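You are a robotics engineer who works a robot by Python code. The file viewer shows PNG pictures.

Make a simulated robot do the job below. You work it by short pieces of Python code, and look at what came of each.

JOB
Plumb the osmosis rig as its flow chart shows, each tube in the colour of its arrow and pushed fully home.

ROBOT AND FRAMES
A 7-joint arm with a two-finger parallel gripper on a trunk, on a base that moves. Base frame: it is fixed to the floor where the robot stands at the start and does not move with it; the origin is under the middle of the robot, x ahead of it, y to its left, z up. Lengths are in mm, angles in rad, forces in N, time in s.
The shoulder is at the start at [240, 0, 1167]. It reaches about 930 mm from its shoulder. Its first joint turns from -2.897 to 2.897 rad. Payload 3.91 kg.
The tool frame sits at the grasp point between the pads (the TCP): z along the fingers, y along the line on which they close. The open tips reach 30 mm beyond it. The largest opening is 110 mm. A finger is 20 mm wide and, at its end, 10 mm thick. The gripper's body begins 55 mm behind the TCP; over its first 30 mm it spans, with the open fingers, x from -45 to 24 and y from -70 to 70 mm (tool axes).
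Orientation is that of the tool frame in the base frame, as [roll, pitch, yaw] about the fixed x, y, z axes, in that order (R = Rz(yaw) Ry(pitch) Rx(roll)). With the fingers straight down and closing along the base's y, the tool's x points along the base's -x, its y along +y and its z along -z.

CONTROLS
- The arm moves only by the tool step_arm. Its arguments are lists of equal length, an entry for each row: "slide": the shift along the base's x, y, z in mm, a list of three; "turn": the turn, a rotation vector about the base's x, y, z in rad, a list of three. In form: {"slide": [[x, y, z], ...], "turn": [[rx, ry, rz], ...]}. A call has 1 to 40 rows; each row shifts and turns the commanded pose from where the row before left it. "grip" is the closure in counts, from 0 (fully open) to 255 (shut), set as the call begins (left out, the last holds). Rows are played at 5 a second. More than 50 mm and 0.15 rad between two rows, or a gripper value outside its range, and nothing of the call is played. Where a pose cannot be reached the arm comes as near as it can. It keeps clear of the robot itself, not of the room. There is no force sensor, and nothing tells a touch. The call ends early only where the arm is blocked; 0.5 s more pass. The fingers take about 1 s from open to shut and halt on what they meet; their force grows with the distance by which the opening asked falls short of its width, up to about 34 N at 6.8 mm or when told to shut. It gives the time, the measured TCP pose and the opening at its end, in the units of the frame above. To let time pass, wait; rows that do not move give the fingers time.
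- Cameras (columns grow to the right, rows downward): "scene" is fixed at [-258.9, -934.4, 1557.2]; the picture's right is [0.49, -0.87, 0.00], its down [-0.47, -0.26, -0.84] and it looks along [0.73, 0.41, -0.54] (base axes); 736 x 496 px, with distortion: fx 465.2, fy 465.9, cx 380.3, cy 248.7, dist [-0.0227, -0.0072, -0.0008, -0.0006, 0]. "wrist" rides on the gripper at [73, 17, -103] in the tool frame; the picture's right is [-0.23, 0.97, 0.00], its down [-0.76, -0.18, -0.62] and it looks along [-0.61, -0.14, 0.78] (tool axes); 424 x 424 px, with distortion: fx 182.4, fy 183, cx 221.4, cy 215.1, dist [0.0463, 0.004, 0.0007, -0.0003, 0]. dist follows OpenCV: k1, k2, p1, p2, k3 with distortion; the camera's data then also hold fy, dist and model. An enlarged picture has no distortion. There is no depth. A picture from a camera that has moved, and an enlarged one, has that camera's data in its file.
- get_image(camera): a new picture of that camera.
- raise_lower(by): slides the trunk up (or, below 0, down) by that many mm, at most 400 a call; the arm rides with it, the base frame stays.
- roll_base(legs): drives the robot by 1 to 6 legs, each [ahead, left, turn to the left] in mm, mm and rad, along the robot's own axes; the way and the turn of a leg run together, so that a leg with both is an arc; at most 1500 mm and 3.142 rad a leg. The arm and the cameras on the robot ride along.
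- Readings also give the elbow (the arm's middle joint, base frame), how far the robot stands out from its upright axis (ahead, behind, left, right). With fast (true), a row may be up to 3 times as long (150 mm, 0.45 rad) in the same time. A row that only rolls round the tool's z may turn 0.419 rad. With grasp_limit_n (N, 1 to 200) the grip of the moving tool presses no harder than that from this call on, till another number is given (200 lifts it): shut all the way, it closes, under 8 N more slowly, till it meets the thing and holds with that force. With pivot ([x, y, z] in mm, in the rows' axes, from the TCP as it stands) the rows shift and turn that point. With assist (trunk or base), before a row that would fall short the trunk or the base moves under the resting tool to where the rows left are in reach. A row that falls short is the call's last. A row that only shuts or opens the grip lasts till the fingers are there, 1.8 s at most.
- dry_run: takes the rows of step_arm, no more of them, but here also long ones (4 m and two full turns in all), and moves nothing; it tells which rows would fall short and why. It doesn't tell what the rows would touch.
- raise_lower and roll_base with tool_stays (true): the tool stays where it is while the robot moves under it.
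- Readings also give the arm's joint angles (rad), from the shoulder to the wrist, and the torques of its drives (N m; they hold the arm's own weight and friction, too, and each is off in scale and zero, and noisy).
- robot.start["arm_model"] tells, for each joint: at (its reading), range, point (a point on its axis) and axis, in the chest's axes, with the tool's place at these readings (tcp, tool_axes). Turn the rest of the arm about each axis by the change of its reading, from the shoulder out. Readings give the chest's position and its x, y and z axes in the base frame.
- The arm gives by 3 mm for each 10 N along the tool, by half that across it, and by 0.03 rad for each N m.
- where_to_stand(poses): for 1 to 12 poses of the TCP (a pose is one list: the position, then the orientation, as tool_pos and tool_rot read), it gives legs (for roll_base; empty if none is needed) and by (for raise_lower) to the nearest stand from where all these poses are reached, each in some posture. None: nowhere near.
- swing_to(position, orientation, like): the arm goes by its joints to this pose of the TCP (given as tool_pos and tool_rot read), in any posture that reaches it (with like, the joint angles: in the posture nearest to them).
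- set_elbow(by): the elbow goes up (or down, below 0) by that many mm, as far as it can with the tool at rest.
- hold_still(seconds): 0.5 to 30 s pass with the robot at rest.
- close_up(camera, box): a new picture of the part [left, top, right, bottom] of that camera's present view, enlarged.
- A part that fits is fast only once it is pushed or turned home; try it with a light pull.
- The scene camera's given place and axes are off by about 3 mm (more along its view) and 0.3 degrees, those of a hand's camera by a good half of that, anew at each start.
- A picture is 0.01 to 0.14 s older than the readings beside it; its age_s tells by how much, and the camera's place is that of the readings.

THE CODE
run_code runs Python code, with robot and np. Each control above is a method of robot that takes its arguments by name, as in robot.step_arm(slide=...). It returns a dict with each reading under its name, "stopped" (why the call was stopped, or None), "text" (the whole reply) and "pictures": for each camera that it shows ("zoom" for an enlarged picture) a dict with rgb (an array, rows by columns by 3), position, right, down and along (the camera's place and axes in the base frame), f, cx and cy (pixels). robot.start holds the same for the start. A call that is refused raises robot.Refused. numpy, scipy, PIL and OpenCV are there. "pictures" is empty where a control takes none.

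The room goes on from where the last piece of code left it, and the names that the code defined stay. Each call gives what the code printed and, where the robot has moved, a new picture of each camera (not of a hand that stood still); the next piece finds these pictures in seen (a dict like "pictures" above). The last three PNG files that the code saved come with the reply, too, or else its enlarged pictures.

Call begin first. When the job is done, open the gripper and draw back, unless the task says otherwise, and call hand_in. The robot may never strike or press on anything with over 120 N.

Request:
begin()

```text
The code runs in /workdir/runs/start0.
time: 0.0
tool_pos: [307.2, -411.0, 1281.1]
tool_rot: [3.141, -0.001, 3.141]
gripper_width: 109.9
joint angles: [0.445, 1.97, 1.038, 1.712, 1.052, 1.99, 0.759]
joint torques: [-0.08, 14.5, -7.22, -3.26, 0.06, -0.03, 0.02]
elbow: [520.4, -169.0, 1325.3]
trunk travel left (down, up): [-682.0, 0.0]
robot x, y, heading: [-2.2, 0.4, 0.001]
stands out: [590.0, 340.0, 340.0, 481.0]
chest position: [138.9, -0.1, 1167.0]
chest axes: [[1.0, 0.0, 0.0], [0.0, 1.0, 0.0], [0.0, 0.0, 1.0]]
at 0 s; pictures: scene, wrist
```

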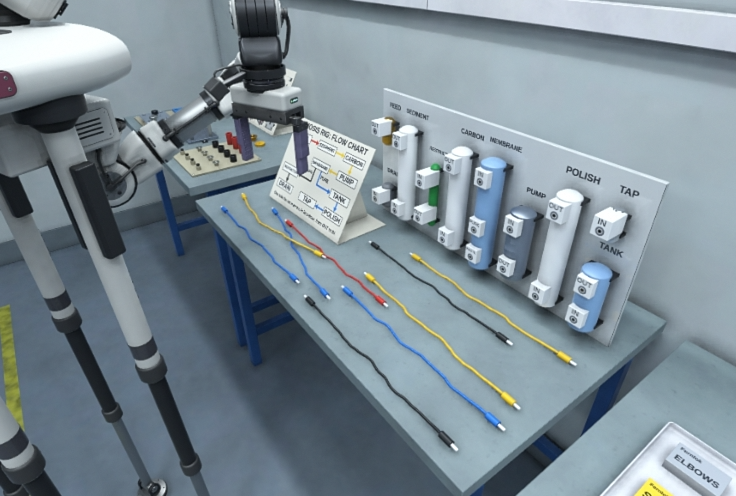

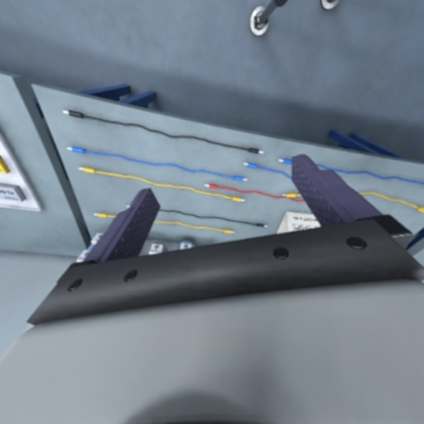

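```python
import json
print({k:(v if k!='pictures' else None) for k,v in robot.start.items()})
from PIL import Image
def zoom(cam,box,name):
    r=robot.close_up(camera=cam,box=box)
    p=r['pictures']['zoom']
    Image.fromarray(p['rgb']).save(name)
    return p
p=zoom('scene',[265,105,395,245],'chart.png'); print({k:v for k,v in p.items() if k!='rgb'},p['rgb'].shape)
p=zoom('scene',[360,85,530,285],'rigL.png')
p=zoom('scene',[480,140,680,350],'rigR.png')
```

```text
{'stopped': None, 'text': 'time: 0.0\ntool_pos: [307.2, -411.0, 1281.1]\ntool_rot: [3.141, -0.001, 3.141]\ngripper_width: 109.9\njoint angles: [0.445, 1.97, 1.038, 1.712, 1.052, 1.99, 0.759]\njoint torques: [-0.08, 14.5, -7.22, -3.26, 0.06, -0.03, 0.02]\nelbow: [520.4, -169.0, 1325.3]\ntrunk travel left (down, up): [-682.0, 0.0]\nrobot x, y, heading: [-2.2, 0.4, 0.001]\nstands out: [590.0, 340.0, 340.0, 481.0]\nchest position: [138.9, -0.1, 1167.0]\nchest axes: [[1.0, 0.0, 0.0], [0.0, 1.0, 0.0], [0.0, 0.0, 1.0]]', 'time': 0.0, 'tool_pos': [307.2, -411.0, 1281.1], 'tool_rot': [3.141, -0.001, 3.141], 'gripper_width': 109.9, 'joint angles': [0.445, 1.97, 1.038, 1.712, 1.052, 1.99, 0.759], 'joint torques': [-0.08, 14.5, -7.22, -3.26, 0.06, -0.03, 0.02], 'elbow': [520.4, -169.0, 1325.3], 'trunk travel left (down, up)': [-682.0, 0.0], 'robot x, y, heading': [-2.2, 0.4, 0.001], 'stands out': [590.0, 340.0, 340.0, 481.0], 'chest position': [138.9, -0.1, 1167.0], 'chest axes': [[1.0, 0.0, 0.0], [0.0, 1.0, 0.0], [0.0, 0.0, 1.0]], 'pictures': None, 'arm_model': {'at': [0.44576, 1.97117, 1.03882, 1.71287, 1.05313, 1.9902, 0.76009], 'range': [[-2.86234, 2.86234], [-1.15192, 2.16421], [-2.56563, 2.56563], [0.03491, 2.56563], [-2.86234, 2.86234], [-2.00713, 2.00713], [-3.00197, 3.00197]], 'point': [[100.0, 0.0, 100.0], [100.0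, 0.0, 0.0], [189.7, -42.9, 42.1], [379.7, -167.3, 156.8], [329.7, -257.2, 219.7], [167.6, -411.2, 319.4], [167.6, -411.2, 249.4]], 'axis': [[0.0, 0.0, -1.0], [-0.4311, -0.9023, 0.0], [0.8309, -0.397, 0.3898], [0.0845, -0.6025, -0.7936], [-0.6621, -0.6292, 0.4072], [0.6889, -0.7249, 0.0], [0.0001, 0.0, -1.0]], 'slides': [False, False, False, False, False, False, False], 'tcp': [167.7, -411.2, 114.4], 'tool_axes': [[-1.0, 0.0001, -0.0001], [0.0001, 1.0, 0.0], [0.0001, 0.0, -1.0]]}}
{'position': array([-258.9, -934.4, 1557.2]), 'right': array([ 0.4882, -0.8727,  0.    ]), 'down': array([-0.4709, -0.2634, -0.842 ]), 'along': array([ 0.7348,  0.411 , -0.5395]), 'f': 1657.3, 'cx': 547.6, 'cy': 512.3, 'age_s': 0.015} (499, 736, 3)
at 0 s; pictures: chart.png, rigL.png, rigR.png
```

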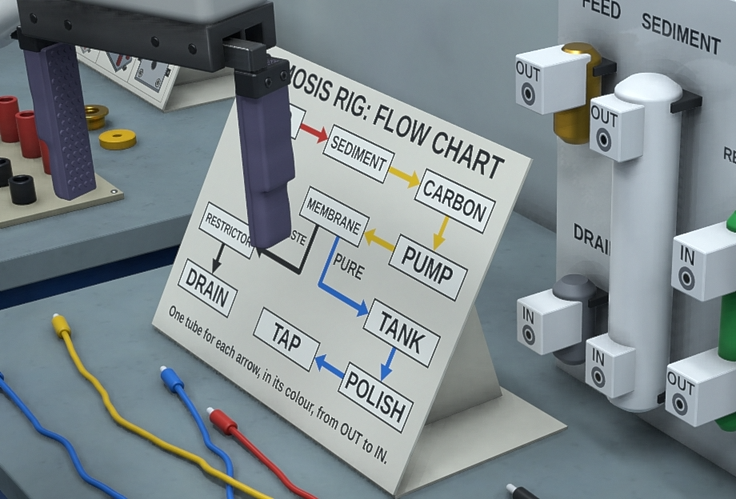

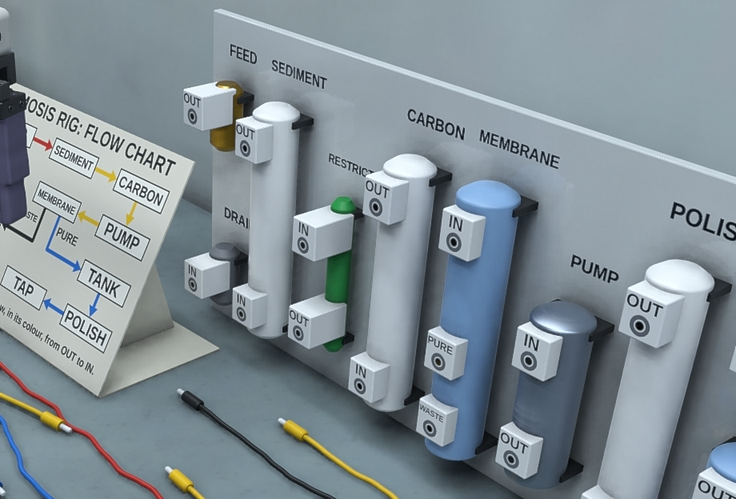

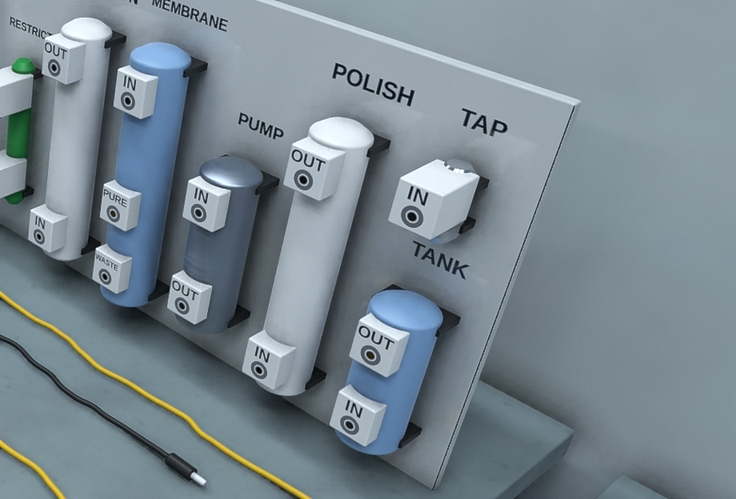

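```python
p=zoom('scene',[190,180,410,330],'a.png')
p=zoom('scene',[290,230,610,470],'b.png')
p=zoom('scene',[490,330,590,440],'c.png')
print(robot.start['pictures']['scene'].keys(), {k:v for k,v in robot.start['pictures']['wrist'].items() if k!='rgb'},{k:v for k,v in robot.start['pictures']['scene'].items() if k!='rgb'})
```

```text
dict_keys(['position', 'right', 'down', 'along', 'f', 'cx', 'cy', 'fy', 'dist', 'model', 'age_s', 'rgb']) {'position': array([ 235.6, -394. , 1385.7]), 'right': array([2.274e-01, 9.738e-01, 8.000e-04]), 'down': array([ 0.7614, -0.1783,  0.6233]), 'along': array([ 0.6071, -0.1412, -0.7819]), 'f': 182.4, 'cx': 221.4, 'cy': 215.1, 'fy': 183.0, 'dist': array([ 0.0463,  0.004 ,  0.0007, -0.0003,  0.    ]), 'model': 'radial', 'age_s': 0.042} {'position': array([-258.9, -934.4, 1557.2]), 'right': array([ 0.4882, -0.8727,  0.    ]), 'down': array([-0.4709, -0.2634, -0.842 ]), 'along': array([ 0.7348,  0.411 , -0.5395]), 'f': 465.2, 'cx': 380.3, 'cy': 248.7, 'fy': 465.9, 'dist': array([-0.0227, -0.0072, -0.0008, -0.0006,  0.    ]), 'model': 'radial', 'age_s': 0.015}
at 0 s; pictures: a.png, b.png, c.png
```

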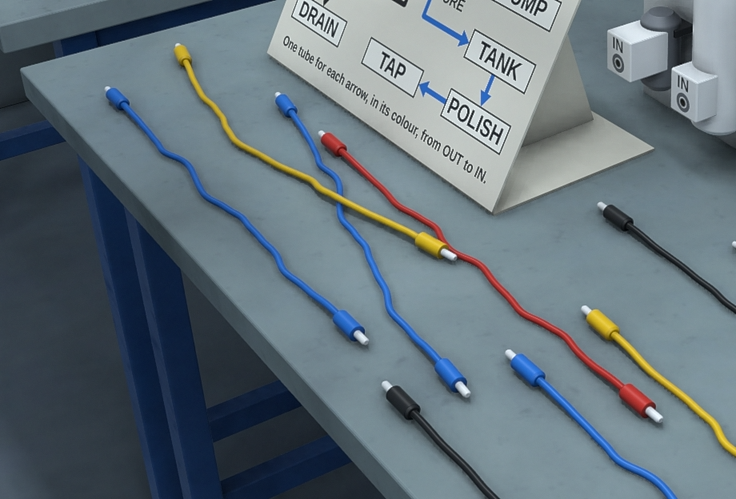

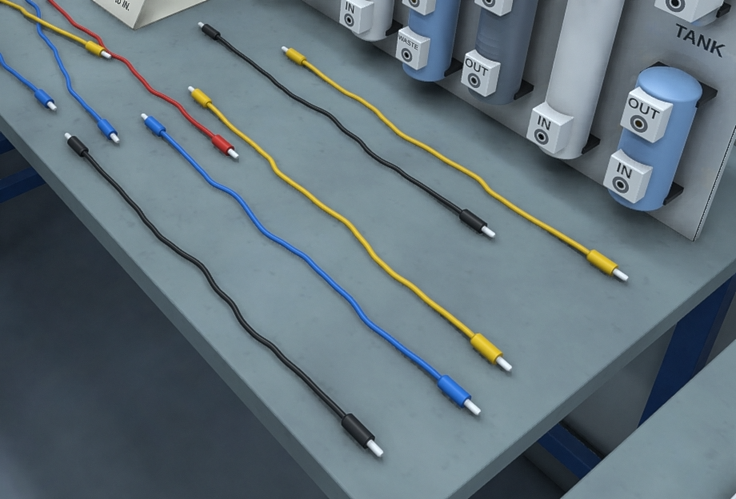

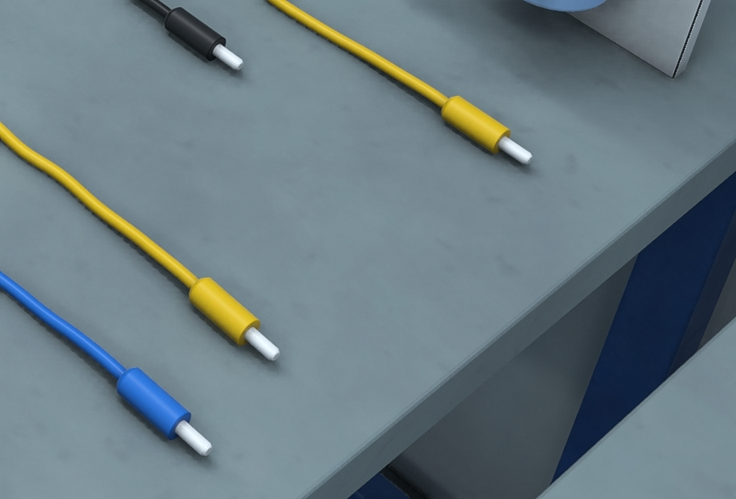

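```python
import cv2
from scipy.spatial.transform import Rotation as Rot
np.set_printoptions(precision=2,suppress=True,linewidth=160)
def camR(p):
    M=np.array([p['right'],p['down'],p['along']],float).T
    U,_,V=np.linalg.svd(M); return U@V
def ray(p,uv):
    uv=np.array(uv,float)
    if 'dist' in p and p['dist'] is not None:
        K=np.array([[p['f'],0,p['cx']],[0,p.get('fy',p['f']),p['cy']],[0,0,1]])
        n=cv2.undistortPointsIter(uv.reshape(1,1,2),K,np.array(p['dist'],float),None,None,(3,50,1e-9)).ravel()
    else:
        n=np.array([(uv[0]-p['cx'])/p['f'],(uv[1]-p['cy'])/p.get('fy',p['f'])])
    d=camR(p)@np.array([n[0],n[1],1.]); return np.array(p['position'],float),d/np.linalg.norm(d)
def proj(p,X):
    X=np.array(X,float); one=X.ndim==1; X=X.reshape(-1,3)
    c=(X-np.array(p['position']))@camR(p)
    K=np.array([[p['f'],0,p['cx']],[0,p.get('fy',p['f']),p['cy']],[0,0,1]])
    d=np.array(p['dist'],float) if 'dist' in p else np.zeros(5)
    uv=cv2.projectPoints(c.reshape(-1,1,3),np.zeros(3),np.zeros(3),K,d)[0].reshape(-1,2)
    return uv[0] if one else uv
def tri(rays):
    A=np.zeros((3,3));b=np.zeros(3)
    for o,d in rays:
        P=np.eye(3)-np.outer(d,d);A+=P;b+=P@o
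    X=np.linalg.solve(A,b)
    return X,np.array([np.linalg.norm(np.cross(X-o,d)) for o,d in rays])
def onplane(p,uv,z,n=(0,0,1)):
    o,d=ray(p,uv); n=np.array(n,float); return o+d*(z-o@n)/(d@n)
S0=robot.start['pictures']['scene'];W0=robot.start['pictures']['wrist']
for a,b in [((457,450),(64,112)),((304,296),(263,152)),((505,430),(68,149)),((519,408),(80,169)),((576,365),(95,215)),((388,307),(206,186))]:
    print(tri([ray(S0,a),ray(W0,b)]))
pw=zoom('wrist',[0,60,424,260],'a.png')
```

```text
(array([ 237.85, -813.96,  826.79]), array([3.88, 3.88]))
(array([ 460.05, -312.6 ,  819.08]), array([2.48, 2.48]))
(array([ 320.23, -875.62,  825.7 ]), array([4.69, 4.69]))
(array([ 380.43, -884.89,  827.07]), array([5.09, 5.09]))
(array([ 553.04, -961.11,  824.53]), array([6.53, 6.53]))
(array([ 533.19, -517.36,  815.69]), array([4.64, 4.64]))
at 0 s; pictures: a.png
```

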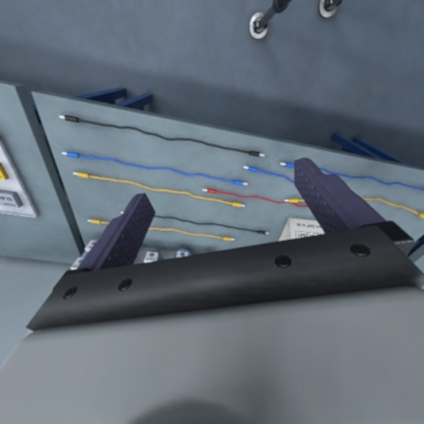

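```python
for n,uv in dict(tblFarL=(196,201),tblBackR=(666,321),boardR=(609,345),frontmid=(330,349),front2=(455,492),rightedge=(480,478),chartR=(337,245),chartL=(269,206),chartback=(386,225)).items():
    print(n,onplane(S0,uv,813))
ends={'blk1':[(457,450),(304,296)],'blu1':[(505,430),(342,286)],'yel1':[(519,408),(364,272)],'yel2':[(576,365),(410,253)],'blk2':[(512,345),(369,241)],'red':[(388,307),(285,220)],'blu2':[(330,299),(273,208)],'blu3':[(299,283),(221,206)],'yel3':[(325,257),(242,193)]}
for k,v in ends.items():
    a,b=[onplane(S0,u,820) for u in v]; print(k,a,b,np.linalg.norm(a-b))
```

```text
tblFarL [708.58 354.63 813.  ]
tblBackR [  808.88 -1125.84   813.  ]
boardR [  655.39 -1014.13   813.  ]
frontmid [ 340.1  -471.32  813.  ]
front2 [ 169.37 -835.47  813.  ]
rightedge [ 212.53 -863.3   813.  ]
chartR [ 709.13 -243.95  813.  ]
chartL [805.24 102.54 813.  ]
chartback [ 886.91 -314.5   813.  ]
blk1 [ 238.49 -811.02  820.  ] [ 456.75 -312.3   820.  ] 544.3897439976959
blu1 [ 319.43 -873.15  820.  ] [ 538.94 -373.5   820.  ] 545.7349095709993
yel1 [ 380.5  -882.38  820.  ] [ 620.9  -391.37  820.  ] 546.7004440686134
yel2 [ 548.86 -958.95  820.  ] [ 767.01 -459.09  820.  ] 545.3835118641069
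blk2 [ 541.84 -822.58  820.  ] [ 766.   -322.07  820.  ] 548.4193620076144
red [ 522.86 -518.81  820.  ] [744.51 -18.07 820.  ] 547.6057517469242
blu2 [ 479.04 -376.69  820.  ] [790.5  71.1 820. ] 545.4583990508283
blu3 [ 494.42 -267.47  820.  ] [714.68 237.31 820.  ] 550.7483405516707
yel3 [ 629.63 -256.28  820.  ] [826.19 245.87 820.  ] 539.2520387629822
at 0 s; pictures: none, as the robot has not moved
```

```python
YAW=-0.414
def Rz(a): return Rot.from_rotvec([0,0,a]).as_matrix()
RW=Rz(YAW)   # rig frame -> base
def toB(p): return np.array(p,float)@RW.T
def toR(p): return np.array(p,float)@RW
last=dict(robot.start)
def upd(r):
    global last
    last=r
    if r.get('stopped'): print('STOPPED',r['stopped'])
    return r
t=toB([20,-250,0])
r=upd(robot.roll_base(legs=[[0,0,YAW],[20,-250,0]]))
print(r['text'])
```

```text
time: 4.1
tool_pos: [32.9, -738.8, 1281.6]
tool_rot: [3.14, 0.0, 2.728]
gripper_width: 109.9
joint angles: [0.445, 1.97, 1.038, 1.712, 1.052, 1.99, 0.759]
joint torques: [-0.01, 14.38, -7.23, -3.13, -0.01, -0.01, 0.02]
elbow: [323.9, -602.2, 1323.7]
trunk travel left (down, up): [-682.0, 0.0]
robot x, y, heading: [-83.9, -241.6, -0.411]
stands out: [590.0, 340.0, 340.0, 481.0]
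chest position: [44.0, -294.7, 1168.3]
chest axes: [[0.9159, -0.4014, 0.0001], [0.4014, 0.9159, 0.0003], [-0.0002, -0.0002, 1.0]]
at 4 s; pictures: scene, wrist
```

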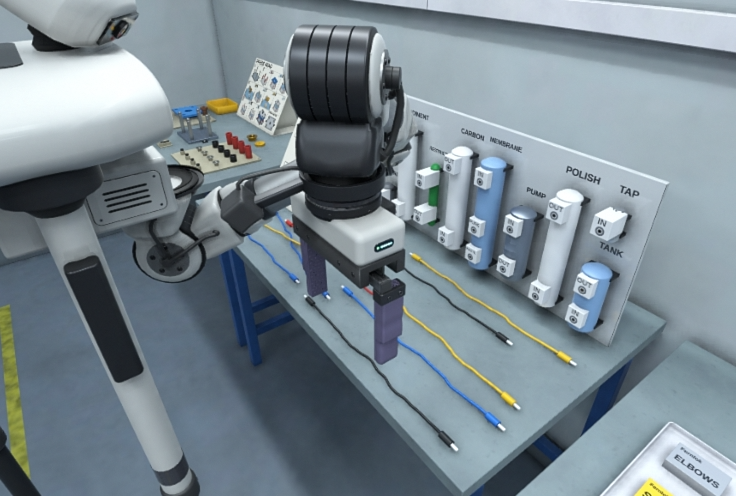

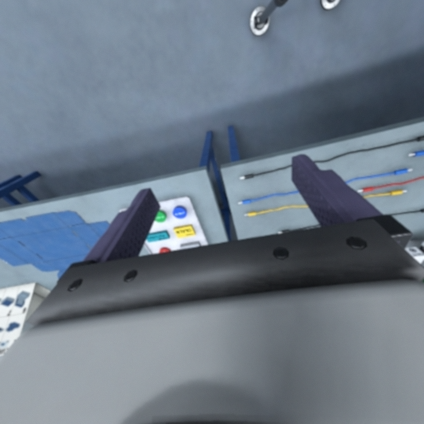

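```python
def Rtool(r=None):
    r=r or last
    return Rot.from_euler('xyz',r['tool_rot']).as_matrix()
def Ptool(r=None):
    r=r or last
    return np.array(r['tool_pos'],float)
def mark(p,pts,name,col=(255,0,0),rad=3,scale=1):
    im=np.ascontiguousarray(p['rgb']).copy()
    if scale!=1: im=cv2.resize(im,None,fx=scale,fy=scale,interpolation=cv2.INTER_CUBIC)
    for X in pts:
        u=(proj(p,X)+0.5)*scale-0.5
        cv2.circle(im,(int(round(u[0]*16)),int(round(u[1]*16))),rad*16,col,1,cv2.LINE_AA,4)
    Image.fromarray(im).save(name)
p=zoom('scene',[250,120,450,380],'a.png')
T=lambda v:Ptool()+Rtool()@np.array(v,float)
mark(p,[T([73,17,-103]),T([0,0,0])]+[T([x,y,30]) for x in(-10,10) for y in(-55,-65,55,65)],'a.png')
p=zoom('scene',[350,300,430,375],'b.png')
mark(p,[T([x,y,30]) for x in(-10,10) for y in(-55,-65,55,65)],'b.png')
p=zoom('wrist',[270,140,370,240],'c.png')
mark(p,[T([x,y,30]) for x in(-10,10) for y in(-55,-65,55,65)],'c.png')
```

```text
at 4 s; pictures: a.png, b.png, c.png
```

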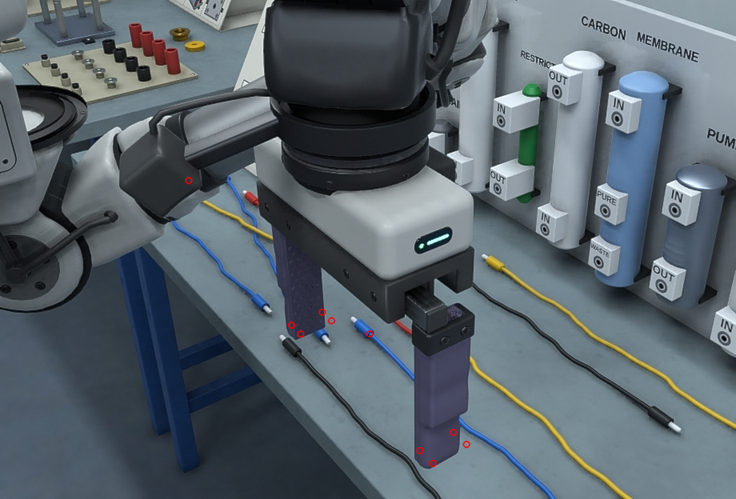

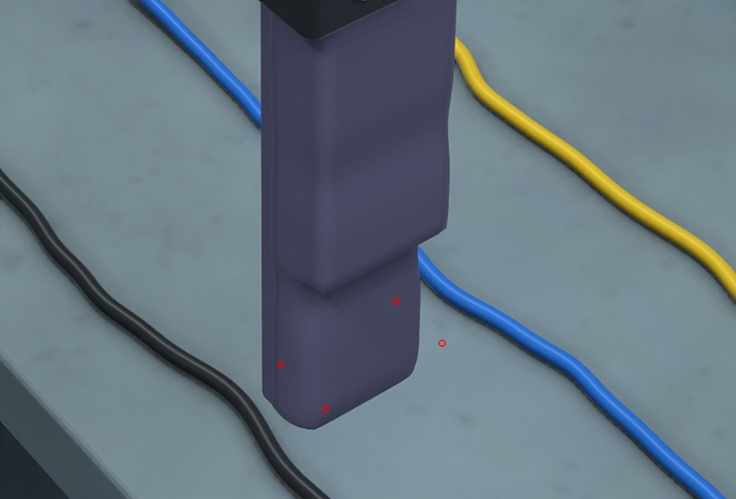

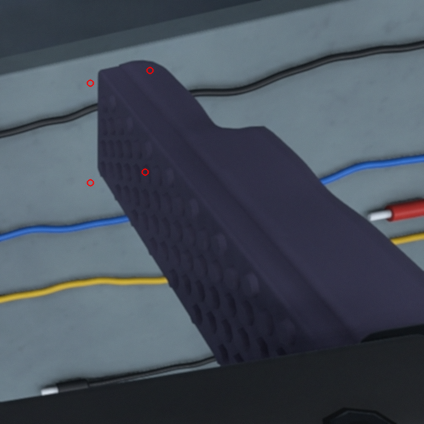

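```python
def ori(psi,a,roll=0):
    """tool orientation in base; psi azimuth in rig frame (deg), a = downward pitch of fingers (deg)"""
    psi=np.radians(psi);a=np.radians(a)
    z=np.array([np.cos(a)*np.cos(psi),np.cos(a)*np.sin(psi),-np.sin(a)])
    x=np.array([-np.sin(a)*np.cos(psi),-np.sin(a)*np.sin(psi),-np.cos(a)])
    M=RW@np.array([x,np.cross(z,x),z]).T
    return M@Rz(np.radians(roll))
cmdP=Ptool();cmdR=Rtool()
def rows(P0,R0,P1,R1,step=30,rstep=0.12):
    d=P1-P0; rv=Rot.from_matrix(R1@R0.T).as_rotvec()
    n=max(1,int(np.ceil(max(np.linalg.norm(d)/step,np.linalg.norm(rv)/rstep)-1e-9)))
    return [list(d/n)]*n,[list(rv/n)]*n
def path(wps,step=30,rstep=0.12,P0=None,R0=None):
    P0=Ptool() if P0 is None else P0; R0=Rtool() if R0 is None else R0
    S=[];Tn=[]
    for P1,R1 in wps:
        R1=R0 if R1 is None else R1
        s,t=rows(P0,R0,np.array(P1,float),R1,step,rstep);S+=s;Tn+=t;P0,R0=np.array(P1,float),R1
    return [[float(x) for x in s] for s in S],[[float(x) for x in s] for s in Tn]
def dry(wps,**k):
    S,Tn=path(wps,**k); r=robot.dry_run(slide=S,turn=Tn); print(len(S),r['text']); return r
r=dry([(toB([650,-450,1150]),ori(0,50)),(toB([760,-450,1020]),ori(0,50))],step=40)
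print(r)
```

```text
16 every row is in reach
{'stopped': None, 'text': 'every row is in reach', 'every row is in reach': '', 'pictures': {}}
at 4 s; pictures: scene, wrist
```

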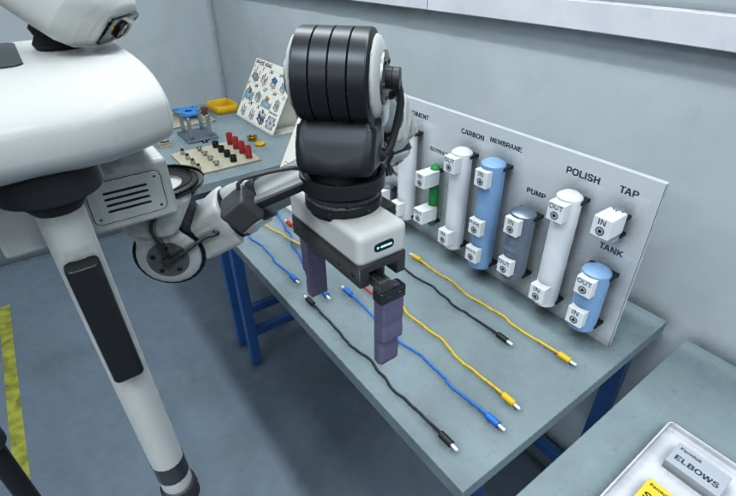

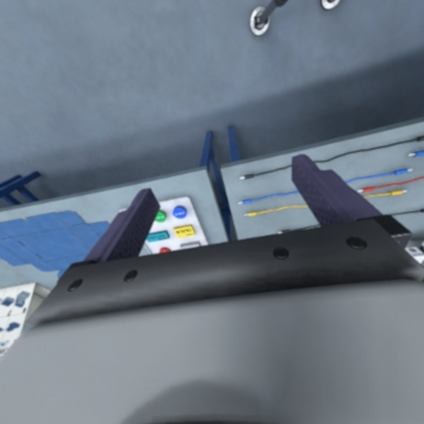

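```python
def st(r=None):
    r=r or last
    Rr=RW.T@Rtool(r); z=Rr[:,2]
    print('t=%.1f'%r['time'],'tcp(rig)',toR(r['tool_pos']),'psi %.2f a %.2f'%(np.degrees(np.arctan2(-Rr[0,1],Rr[1,1])),np.degrees(np.arcsin(-z[2]))),'w',r['gripper_width'],'q',np.array(r['joint angles']),'elb',toR(r['elbow']))
def go(wps,grip=None,step=30,rstep=0.12,quiet=False,**kw):
    S,Tn=path(wps,step,rstep)
    for i in range(0,len(S),40):
        a=dict(slide=S[i:i+40],turn=Tn[i:i+40],**kw)
        if grip is not None: a['grip']=int(grip)
        r=upd(robot.step_arm(**a))
        if r.get('stopped'): print(r['text']); break
    if not quiet: st()
    return r
r=go([(toB([650,-450,1150]),ori(0,50)),(toB([730,-450,1060]),ori(0,50))],step=40)
print(r['text'], r['pictures'].keys())
```

```text
t=7.6 tcp(rig) [ 731.65 -448.79 1061.4 ] psi 0.08 a 49.95 w 109.9 q [-0.57  1.72  1.51  2.17  2.11  1.56  1.52] elb [ 577.48  -87.49 1228.2 ]
time: 7.6
tool_pos: [489.3, -705.2, 1061.4]
tool_rot: [-3.14, 0.699, 2.73]
gripper_width: 109.9
joint angles: [-0.572, 1.724, 1.513, 2.173, 2.11, 1.559, 1.52]
joint torques: [-0.3, 14.07, -8.66, -1.07, 0.85, -0.05, -0.04]
elbow: [493.5, -312.4, 1228.2]
joints allow a turn about the tool's z of: [1.571, -4.887]
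trunk travel left (down, up): [-682.0, 0.0]
robot x, y, heading: [-84.0, -241.8, -0.411]
stands out: [740.0, 340.0, 340.0, 340.0]
chest position: [43.9, -294.3, 1168.0]
chest axes: [[0.9159, -0.4013, 0.0001], [0.4013, 0.9159, 0.0], [0.0, 0.0, 1.0]] dict_keys([])
at 8 s; pictures: scene, wrist
```

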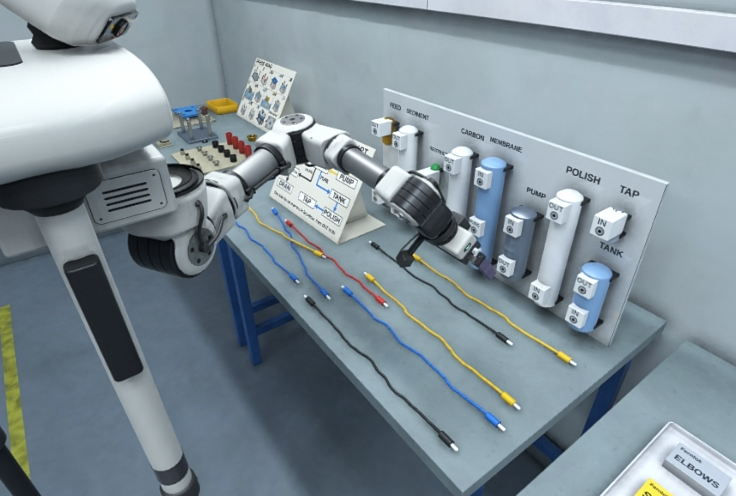

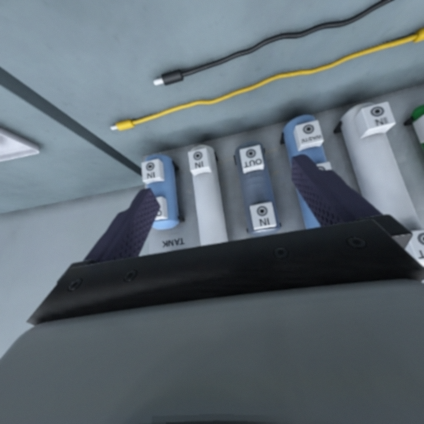

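```python
def zoom(cam,box,name=None,flip=False):
    r=robot.close_up(camera=cam,box=[int(round(b)) for b in box])
    p=r['pictures']['zoom']
    if name: Image.fromarray(p['rgb'][::-1,::-1] if flip else p['rgb']).save(name)
    return p
p=zoom('wrist',[222,185,292,255],'a.png',True); print({k:v for k,v in p.items() if k!='rgb'})
p=zoom('scene',[540,265,640,340],'b.png'); print({k:v for k,v in p.items() if k!='rgb'})
p=zoom('scene',[380,170,520,290],'c.png')
print(toR(tri([ray(S0,(582,289)),ray(seen['wrist'],(160,203))])[0]))
print(tri([ray(S0,(510,230)),ray(seen['wrist'],(262,210))]),toR(tri([ray(S0,(510,230)),ray(seen['wrist'],(262,210))])[0]))
```

```text
{'position': array([ 384.8, -641.6, 1093.6]), 'right': array([0.55, 0.82, 0.14]), 'down': array([ 0.1 , -0.23,  0.97]), 'along': array([ 0.83, -0.52, -0.21]), 'f': 1111.4, 'cx': -3.7, 'cy': 182.3, 'age_s': 0.044}
{'position': array([-258.9, -934.4, 1557.2]), 'right': array([ 0.49, -0.87,  0.  ]), 'down': array([-0.47, -0.26, -0.84]), 'along': array([ 0.73,  0.41, -0.54]), 'f': 3064.6, 'cx': -1024.4, 'cy': -108.2, 'age_s': 0.017}
[ 935.73 -600.94  972.52]
(array([ 678.42, -745.83, 1027.85]), array([3.22, 3.22])) [ 921.14 -409.91 1027.85]
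at 8 s; pictures: a.png, b.png, c.png
```

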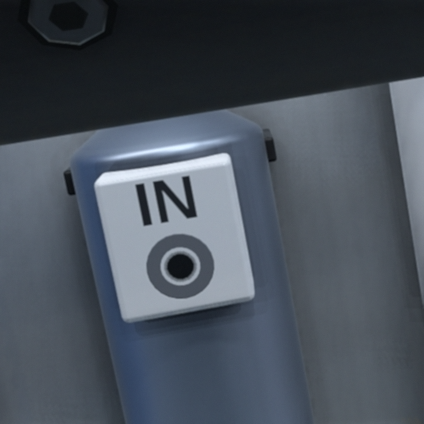

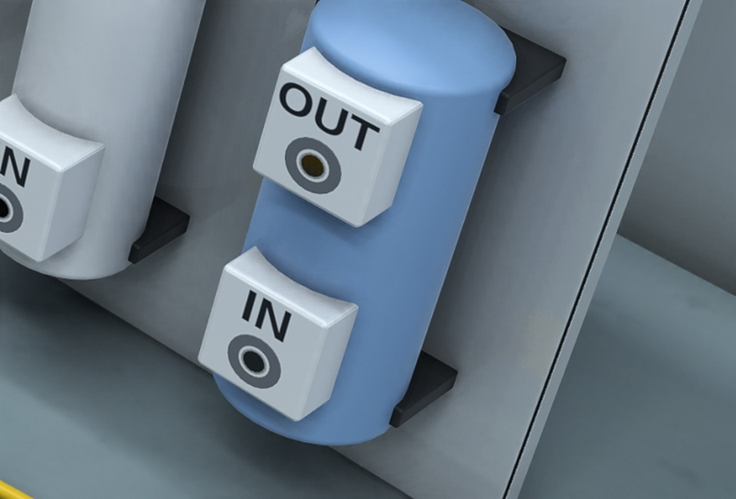

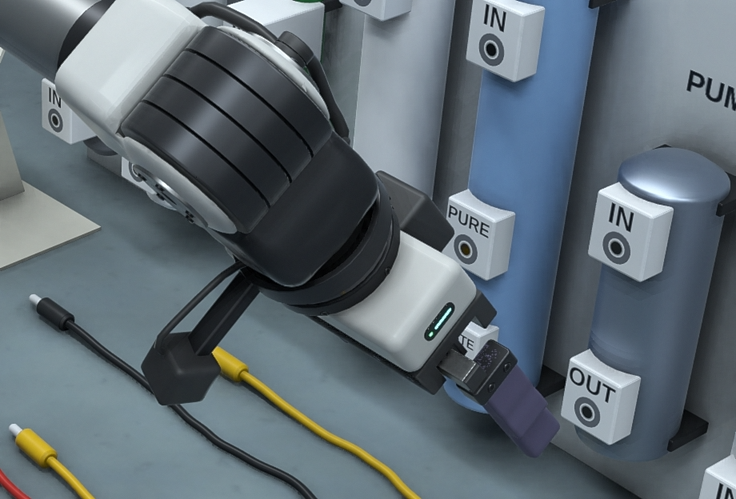

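```python
from scipy import ndimage as ndi, optimize as opt
pix0={'FEED_OUT':(374,131),'SED_OUT':(396,143),'DRAIN_IN':(374,199),'SED_IN':(394,211),'RES_IN':(419,183),'RES_OUT':(417,217),'CAR_OUT':(448,164),'CAR_IN':(442,239),'MEM_IN':(479,181),'PURE':(473,229),'WASTE':(470,255),'PUMP_IN':(510,230),'PUMP_OUT':(504,269),'POL_OUT':(553,215),'POL_IN':(535,296),'TAP_IN':(600,231),'TANK_OUT':(582,289),'TANK_IN':(573,321)}
NX=toB([1,0,0]);NY=toB([0,1,0]);NZ=np.array([0,0,1.])
port={k:onplane(S0,v,925,NX) for k,v in pix0.items()}
for k in port: print(k,toR(port[k]))
def rect(p,C,eu,ev,half=25,res=0.2,halfv=None):
    halfv=halfv or half
    gu=np.arange(-half,half+1e-6,res);gv=np.arange(-halfv,halfv+1e-6,res)
    U,V=np.meshgrid(gu,gv)
    X=C+U[...,None]*eu+V[...,None]*ev
    c=(X.reshape(-1,3)-np.array(p['position']))@camR(p)
    x=c[:,0]/c[:,2];y=c[:,1]/c[:,2]
    if 'dist' in p:
        k1,k2,p1,p2,k3=p['dist'];r2=x*x+y*y;f=1+k1*r2+k2*r2*r2+k3*r2**3
        x,y=x*f+2*p1*x*y+p2*(r2+2*x*x),y*f+p1*(r2+2*y*y)+2*p2*x*y
    u=(x*p['f']+p['cx']).reshape(U.shape);v=(y*p.get('fy',p['f'])+p['cy']).reshape(U.shape)
    u[(c[:,2]<=0).reshape(U.shape)]=-10
    return cv2.remap(np.ascontiguousarray(p['rgb']),u.astype('f4'),v.astype('f4'),cv2.INTER_CUBIC)
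def zoomat(cam,pic,X,w=None,name=None,flip=False):
    u=proj(pic,X); H,W=pic['rgb'].shape[:2]
    w=w or W/6; h=w*H/W
    l=np.clip(u[0]-w/2,0,W-w);t=np.clip(u[1]-h/2,0,H-h)
    return zoom(cam,[l,t,l+w,t+h],name,flip)
def tile(ims,n,name):
    h=max(i.shape[0] for i in ims);w=max(i.shape[1] for i in ims)
    m=(len(ims)+n-1)//n; out=np.zeros((m*h,n*w,3),'u1')
    for i,im in enumerate(ims): out[i//n*h:i//n*h+im.shape[0],i%n*w:i%n*w+im.shape[1]]=im
    Image.fromarray(out).save(name)
ims=[]
for k in ['PUMP_IN','PUMP_OUT','POL_IN','TANK_IN','WASTE','CAR_IN']:
    ims.append(rect(zoomat('wrist',seen['wrist'],port[k]),port[k],-NY,-NZ,30,0.25))
for k in ['PUMP_IN','PUMP_OUT','POL_IN','TANK_IN','TANK_OUT','PURE']:
    ims.append(rect(zoomat('scene',seen['scene'],port[k]),port[k],-NY,-NZ,30,0.25))
tile(ims,6,'a.png')
```

```text
FEED_OUT [ 925.    111.91 1113.55]
SED_OUT [ 925.      8.92 1106.89]
DRAIN_IN [925.   114.68 891.74]
SED_IN [925.    12.48 892.12]
RES_IN [ 925.    -93.8  1023.42]
RES_OUT [925.   -92.31 917.35]
CAR_OUT [ 925.   -196.96 1112.43]
CAR_IN [ 925.   -197.77  895.38]
MEM_IN [ 925.   -301.36 1104.56]
PURE [ 925.   -301.12  974.94]
WASTE [ 925.   -301.87  897.99]
PUMP_IN [ 925.   -408.9  1022.44]
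PUMP_OUT [ 925.   -411.11  915.3 ]
POL_OUT [ 925.   -505.51 1103.11]
POL_IN [ 925.   -506.48  893.35]
TAP_IN [ 925.   -608.2  1113.43]
TANK_OUT [ 925.   -606.38  974.63]
TANK_IN [ 925.   -607.36  888.67]
at 8 s; pictures: a.png
```

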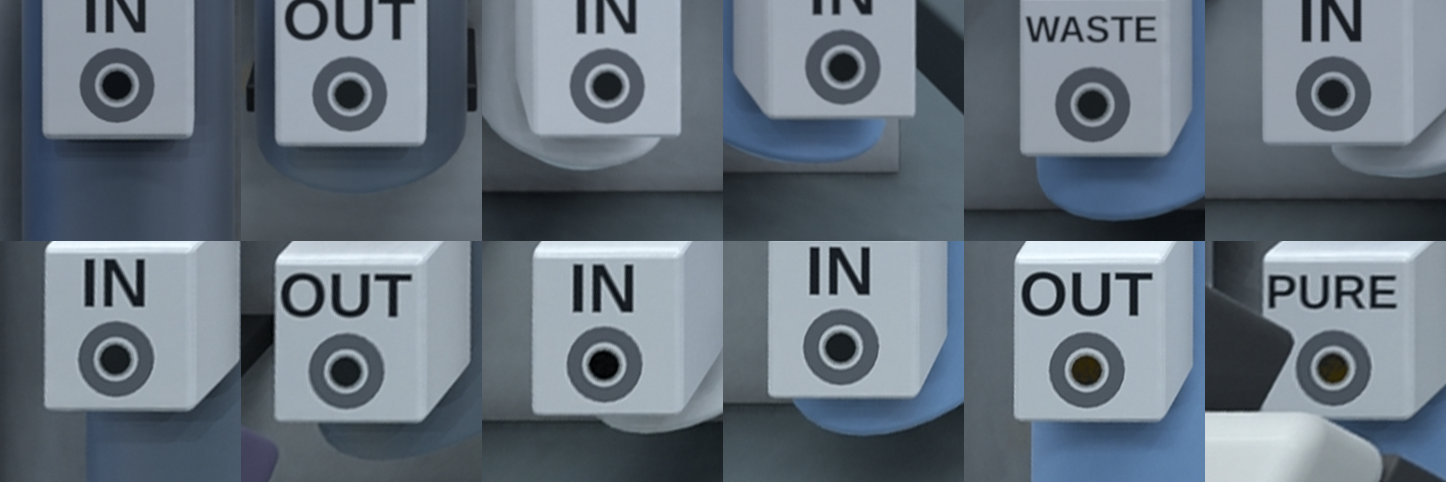

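```python
def ringtpl(res):
    n=int(11/res); g=np.arange(-n,n+1)*res; U,V=np.meshgrid(g,g); r=np.hypot(U,V)
    t=np.where(r<3.7,25,np.where(r<4.9,170,np.where(r<9.25,85,180))).astype('f4')
    return cv2.GaussianBlur(t,(0,0),0.4/res)
def findring(p,C,half=25,res=0.2,minscore=0.8):
    im=rect(p,C,-NY,-NZ,half,res); g=im.astype('f4').mean(2)
    t=ringtpl(res); m=cv2.matchTemplate(g,t,cv2.TM_CCOEFF_NORMED)
    _,sc,_,loc=cv2.minMaxLoc(m)
    if sc<minscore: return None
    c=np.array(loc,float)+(t.shape[0]-1)/2
    gs=cv2.GaussianBlur(g,(0,0),1.0)
    th=np.linspace(0,2*np.pi,72,endpoint=False); rr=np.arange(7.3,11.2,0.05)/res
    for it in range(2):
        s=ndi.map_coordinates(gs,[c[1]+np.outer(np.sin(th),rr),c[0]+np.outer(np.cos(th),rr)],order=1)
        d=np.maximum(np.gradient(s,axis=1),0); d=np.maximum(d-0.4*d.max(1,keepdims=True),0)
        e=(d*rr).sum(1)/(d.sum(1)+1e-9)
        A=np.c_[np.ones(72),np.cos(th),np.sin(th),np.cos(2*th),np.sin(2*th)]
        w=np.ones(72,bool)
        for j in range(3):
            co=np.linalg.lstsq(A[w],e[w],rcond=None)[0]; rs=e-A@co; w=np.abs(rs)<max(2.5*rs[w].std(),0.3)
        c=c+co[1:3]
    uv=c*res-half
    X=C-NY*uv[0]-NZ*uv[1]
    return dict(X=X,r=co[0]*res,score=sc,rms=rs[w].std()*res,n=int(w.sum()))
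def camdir(p,X):
    c=(X-np.array(p['position']))@camR(p); return c/np.linalg.norm(c)
OBS=[]
def survey(cam,keys=None,verbose=True,store=True):
    pic=robot.get_image(camera=cam)['pictures'][cam]; H,W=pic['rgb'].shape[:2]; out={}
    for k in keys or port:
        c=camdir(pic,port[k])
        if c[2]<0.5: continue
        u=proj(pic,port[k])
        if not(15<u[0]<W-15 and 15<u[1]<H-15): continue
        if cam=='wrist' and u[1]>262-(u[0]-70)*0.143-5: continue
        dist=np.linalg.norm(port[k]-pic['position'])
        z=zoomat(cam,pic,port[k],w=max(W/6,45/dist*pic['f']))
        f=findring(z,port[k])
        if f is None or f['rms']>0.12 or f['n']<58: continue
        o=dict(cam=cam,k=k,d=camdir(z,f['X']),pos=np.array(z['position']),R=camR(z),r=f['r'],dist=np.linalg.norm(f['X']-z['position']),tp=Ptool(),tR=Rtool(),X=f['X'],q=np.array(last['joint angles']))
        if store: OBS.append(o)
        out[k]=o
        if verbose: print(cam,k,toR(f['X']),'r %.2f sc %.2f rms %.3f n %d'%(f['r'],f['score'],f['rms'],f['n']))
    return out
survey('wrist');survey('scene')
for P,R in [([780,-560,1120],ori(0,45)),([800,-560,980],ori(0,50)),([800,-350,980],ori(0,50))]:
    go([(toB(P),R)]); survey('wrist')
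```

```text
wrist CAR_IN [ 925.   -199.77  902.04] r 9.36 sc 0.95 rms 0.023 n 72
wrist WASTE [ 925.   -303.93  901.96] r 9.35 sc 0.95 rms 0.020 n 71
wrist PUMP_IN [ 925.   -408.04 1031.22] r 9.32 sc 0.95 rms 0.021 n 72
wrist PUMP_OUT [ 925.   -408.16  921.89] r 9.33 sc 0.95 rms 0.021 n 72
wrist POL_IN [ 925.   -507.67  901.97] r 9.34 sc 0.95 rms 0.022 n 70
wrist TANK_IN [ 925.  -607.2  902. ] r 9.36 sc 0.95 rms 0.022 n 70
scene FEED_OUT [ 925.    107.94 1114.37] r 9.38 sc 0.95 rms 0.049 n 72
scene SED_OUT [ 925.      8.89 1104.23] r 9.38 sc 0.94 rms 0.029 n 68
scene DRAIN_IN [925.   109.66 894.6 ] r 9.40 sc 0.94 rms 0.043 n 67
scene CAR_OUT [ 925.   -199.32 1103.55] r 9.40 sc 0.94 rms 0.028 n 71
scene MEM_IN [ 925.   -303.74 1103.33] r 9.42 sc 0.94 rms 0.027 n 72
scene PURE [ 925.   -303.13  973.29] r 9.42 sc 0.91 rms 0.028 n 70
scene PUMP_IN [ 925.   -407.82 1023.03] r 9.43 sc 0.93 rms 0.029 n 72
scene PUMP_OUT [ 925.   -407.37  912.87] r 9.44 sc 0.93 rms 0.025 n 69
scene POL_OUT [ 925.   -507.73 1102.91] r 9.42 sc 0.93 rms 0.028 n 71
scene POL_IN [ 925.  -507.   892.6] r 9.44 sc 0.93 rms 0.037 n 71
scene TAP_IN [ 925.   -607.43 1112.84] r 9.42 sc 0.93 rms 0.025 n 71
scene TANK_OUT [ 925.   -606.99  972.48] r 9.45 sc 0.93 rms 0.028 n 71
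scene TANK_IN [ 925.   -606.76  892.26] r 9.45 sc 0.93 rms 0.030 n 72
t=9.0 tcp(rig) [ 780.35 -562.62 1119.4 ] psi -0.17 a 45.19 w 109.9 q [-0.24  1.81  1.5   1.82  2.1   1.58  1.57] elb [ 605.81 -202.18 1256.1 ]
wrist WASTE [ 925.   -304.73  902.14] r 9.35 sc 0.95 rms 0.025 n 72
wrist PUMP_IN [ 925.   -407.99 1030.64] r 9.32 sc 0.95 rms 0.022 n 72
wrist PUMP_OUT [ 925.   -408.34  921.95] r 9.33 sc 0.95 rms 0.023 n 71
wrist POL_OUT [ 925.   -506.73 1110.04] r 9.30 sc 0.95 rms 0.022 n 72
wrist POL_IN [ 925.   -507.28  902.25] r 9.32 sc 0.95 rms 0.023 n 72
wrist TAP_IN [ 925.   -605.86 1120.15] r 9.32 sc 0.95 rms 0.022 n 72
wrist TANK_OUT [ 925.   -606.13  981.47] r 9.32 sc 0.95 rms 0.023 n 72
wrist TANK_IN [ 925.   -606.29  902.28] r 9.33 sc 0.95 rms 0.023 n 71
t=10.4 tcp(rig) [ 799.23 -558.36  977.8 ] psi 0.05 a 49.95 w 109.9 q [-0.23  1.62  1.7   1.77  2.25  1.44  1.51] elb [ 615.46 -200.78 1182.9 ]
wrist PUMP_OUT [ 925.   -407.89  920.47] r 9.41 sc 0.94 rms 0.024 n 72
wrist POL_IN [ 925.   -507.71  900.41] r 9.40 sc 0.94 rms 0.020 n 72
wrist TANK_OUT [ 925.   -607.68  980.3 ] r 9.40 sc 0.94 rms 0.023 n 72
wrist TANK_IN [ 925.   -607.66  900.33] r 9.40 sc 0.94 rms 0.024 n 72
t=12.3 tcp(rig) [ 797.62 -352.08  981.1 ] psi 0.00 a 49.95 w 109.9 q [-0.8   1.66  1.71  2.1   2.27  1.27  1.68] elb [ 533.98  -20.31 1193.7 ]
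wrist CAR_IN [ 925.   -197.44  898.91] r 9.41 sc 0.94 rms 0.024 n 72
wrist PURE [ 925.   -301.96  978.74] r 9.37 sc 0.94 rms 0.023 n 72
wrist WASTE [ 925.   -302.08  898.94] r 9.38 sc 0.94 rms 0.020 n 72
wrist PUMP_OUT [ 925.   -406.82  918.98] r 9.39 sc 0.94 rms 0.025 n 72
wrist TANK_OUT [ 925.   -606.56  979.07] r 9.44 sc 0.90 rms 0.025 n 72
wrist TANK_IN [ 925.   -606.73  899.16] r 9.43 sc 0.94 rms 0.025 n 72
at 12 s; pictures: scene, wrist, 083_zoom.png, 084_zoom.png, 085_zoom.png
```

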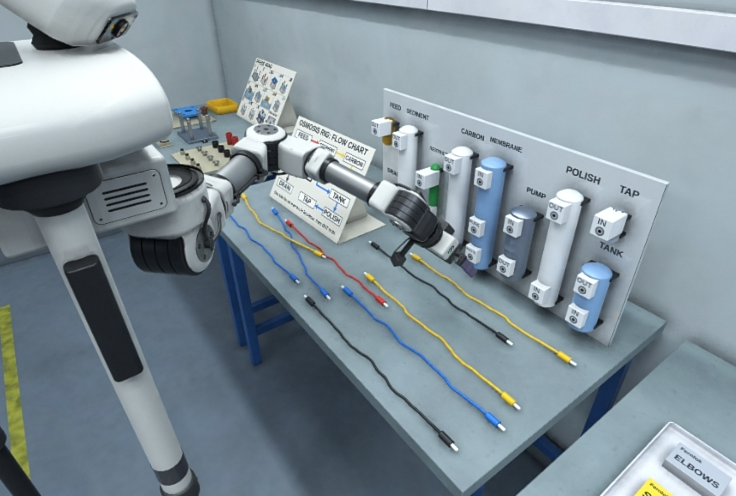

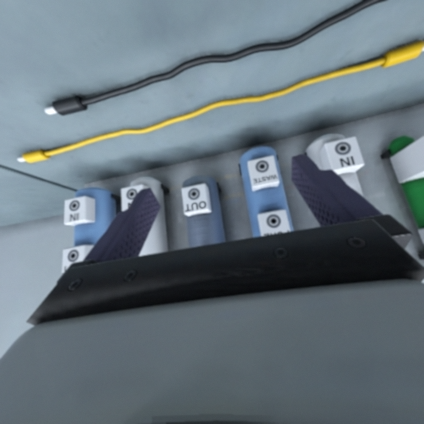

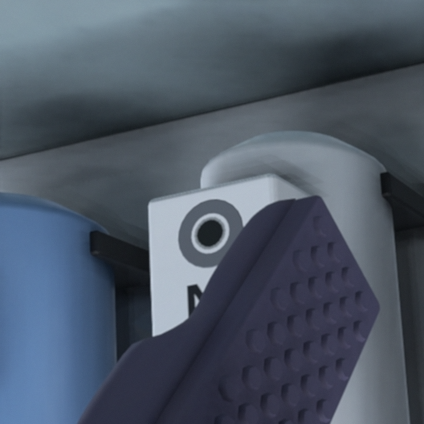

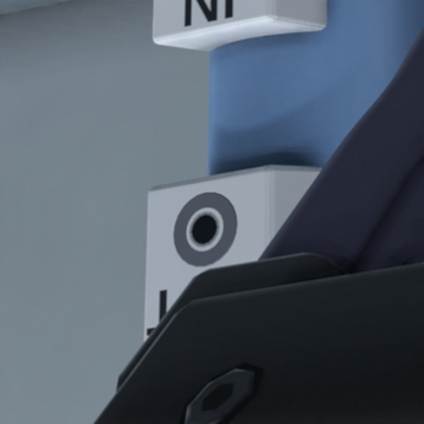

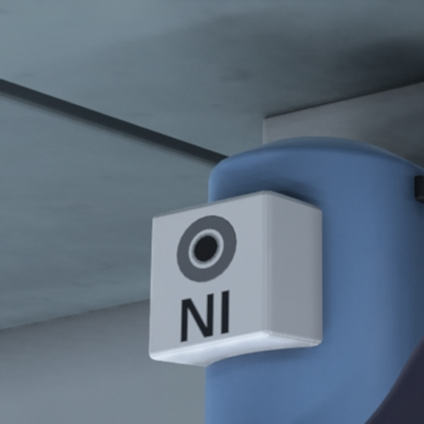

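```python
go([(toB([760,-350,1150]),ori(0,50))]); survey('wrist',verbose=False)
go([(toB([700,-120,1230]),ori(10,55))]); o=survey('wrist'); survey('scene',['SED_IN','RES_IN','RES_OUT','CAR_IN','WASTE'])
W1=robot.get_image(camera='wrist')['pictures']['wrist']
p=zoom('wrist',[150,0,424,274],'a.png',True)
```

```text
t=13.9 tcp(rig) [ 760.03 -348.07 1148.8 ] psi 0.12 a 49.95 w 109.9 q [-0.88  1.89  1.33  2.14  1.86  1.41  1.79] elb [ 500.14  -10.16 1286.9 ]
t=16.2 tcp(rig) [ 700.78 -120.25 1230.2 ] psi 9.74 a 55.05 w 109.9 q [-1.43  1.8   1.02  2.11  1.56  1.54  2.22] elb [ 334.01   88.76 1270.1 ]
wrist SED_OUT [ 925.     13.07 1110.45] r 9.32 sc 0.95 rms 0.023 n 72
wrist DRAIN_IN [925.   112.17 901.8 ] r 9.34 sc 0.95 rms 0.023 n 71
wrist SED_IN [925.    12.86 901.84] r 9.32 sc 0.95 rms 0.021 n 71
wrist RES_IN [ 925.    -91.36 1031.05] r 9.32 sc 0.95 rms 0.024 n 72
wrist RES_OUT [925.   -91.43 921.74] r 9.32 sc 0.95 rms 0.024 n 72
wrist CAR_OUT [ 925.   -195.65 1110.64] r 9.32 sc 0.95 rms 0.021 n 72
wrist CAR_IN [ 925.   -195.83  901.99] r 9.32 sc 0.95 rms 0.026 n 70
wrist MEM_IN [ 925.   -300.05 1110.67] r 9.34 sc 0.92 rms 0.022 n 72
wrist PURE [ 925.   -300.1   981.47] r 9.33 sc 0.96 rms 0.023 n 71
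wrist WASTE [ 925.   -300.15  902.04] r 9.33 sc 0.96 rms 0.028 n 70
wrist PUMP_IN [ 925.   -404.39 1031.36] r 9.36 sc 0.95 rms 0.022 n 70
wrist PUMP_OUT [ 925.   -404.49  921.96] r 9.35 sc 0.95 rms 0.023 n 69
wrist POL_IN [ 925.   -503.85  902.25] r 9.38 sc 0.95 rms 0.026 n 72
scene SED_IN [925.    10.38 894.26] r 9.42 sc 0.94 rms 0.035 n 71
scene RES_IN [ 925.    -94.66 1023.87] r 9.40 sc 0.94 rms 0.030 n 70
scene RES_OUT [925.   -94.05 913.99] r 9.40 sc 0.94 rms 0.034 n 71
scene CAR_IN [ 925.   -198.44  893.75] r 9.43 sc 0.94 rms 0.029 n 71
scene WASTE [ 925.   -302.74  893.13] r 9.43 sc 0.94 rms 0.028 n 71
at 16 s; pictures: scene, wrist, a.png
```

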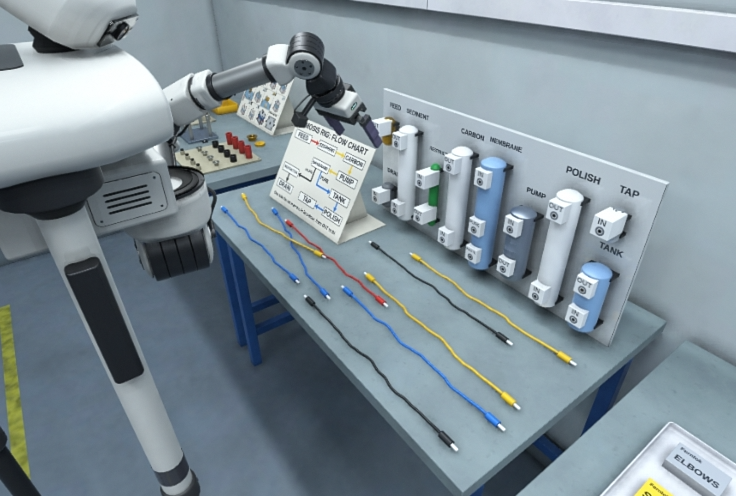

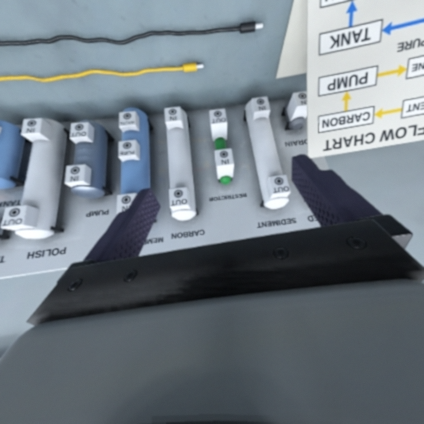

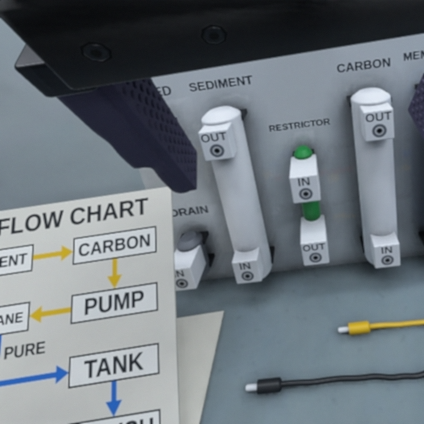

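```python
keys=list(port)
def views():
    V={}
    for o in OBS: V.setdefault((o['cam'],tuple(np.round(o['pos'],1))),[]).append(o)
    return V
def bundle():
    V=views(); wv=[k for k in V if k[0]=='wrist']
    def unpack(x):
        P=x[:54].reshape(18,3); return P,x[54:60],x[60:66],x[66],x[67:].reshape(-1,6)
    def res(x):
        P,hw,hs,rad,pv=unpack(x); out=[]
        for key,os_ in V.items():
            o=os_[0]
            if key[0]=='wrist':
                e=pv[wv.index(key)]
                Re=Rot.from_rotvec(e[3:]).as_matrix()
                Rc=Re@o['R']@Rot.from_rotvec(hw[3:]).as_matrix(); pc=o['tp']+Re@(o['pos']+o['R']@hw[:3]-o['tp'])+e[:3]; sg=0.0002
            else:
                Rc=o['R']@Rot.from_rotvec(hs[3:]).as_matrix(); pc=o['pos']+o['R']@hs[:3]; sg=0.0001
            for o in os_:
                c=(P[keys.index(o['k'])]-pc)@Rc; d=np.linalg.norm(c)
                out+=list((c/d-o['d'])/sg)
                out.append((o['r']*d/o['dist']-rad)/0.03)
        out+=list(hw[:3]/2)+list(hw[3:]/0.003)+list(hs[:3]/4)+list(hs[3:]/0.005)+list((pv[:,:3]/0.8).ravel())+list((pv[:,3:]/0.002).ravel())
        return np.array(out)
    x0=np.r_[np.array([port[k] for k in keys]).ravel(),np.zeros(12),9.3,np.zeros(6*len(wv))]
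    s=opt.least_squares(res,x0,x_scale='jac',loss='soft_l1',f_scale=2)
    P,hw,hs,rad,pv=unpack(s.x)
    print('rms',np.sqrt(np.mean(s.fun**2)),'rad',rad,'hw',hw[:3],hw[3:]*1000,'hs',hs[:3],hs[3:]*1000)
    print(np.c_[toR(pv[:,:3]),pv[:,3:]*1000])
    for k,p in zip(keys,P): print(k,toR(p))
    return P,hw,hs,rad
P,hw,hs,rad=bundle()
pz=zoom('scene',[255,105,415,255],'a.png')
```

```text
rms 0.4371118537538764 rad 9.417016833453474 hw [ 0.19 -1.08 -0.07] [ 2.15 -0.67 -0.08] hs [ 0.21 -4.44 -3.37] [-0.2  -0.3  -2.77]
[[-0.44  0.58 -0.78  0.06  0.28  0.72]
 [-1.13 -0.65  0.45  1.46  1.33  0.33]
 [ 0.77  0.5  -0.23 -1.43  0.54  0.06]
 [ 0.6  -0.4   1.02 -0.38 -0.67  0.15]
 [ 0.26  0.38 -0.82  1.06 -0.01 -0.04]
 [-0.21 -0.44  0.17 -0.38 -0.72 -1.39]]
FEED_OUT [ 926.63  112.1  1118.  ]
SED_OUT [ 927.72   13.79 1107.44]
DRAIN_IN [926.81 113.26 897.57]
SED_IN [926.63  13.2  897.67]
RES_IN [ 926.75  -91.74 1027.77]
RES_OUT [926.41 -91.88 917.83]
CAR_OUT [ 926.69 -196.82 1107.96]
CAR_IN [ 926.1  -197.02  898.09]
MEM_IN [ 926.35 -301.9  1108.14]
PURE [ 926.03 -301.96  978.19]
WASTE [ 925.85 -302.05  898.19]
PUMP_IN [ 925.87 -406.91 1028.33]
PUMP_OUT [ 925.64 -407.01  918.38]
POL_OUT [ 926.23 -506.67 1108.33]
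POL_IN [ 925.43 -506.98  898.51]
TAP_IN [ 926.13 -606.71 1118.48]
TANK_OUT [ 925.46 -606.85  978.58]
TANK_IN [ 925.23 -606.92  898.64]
at 16 s; pictures: a.png
```

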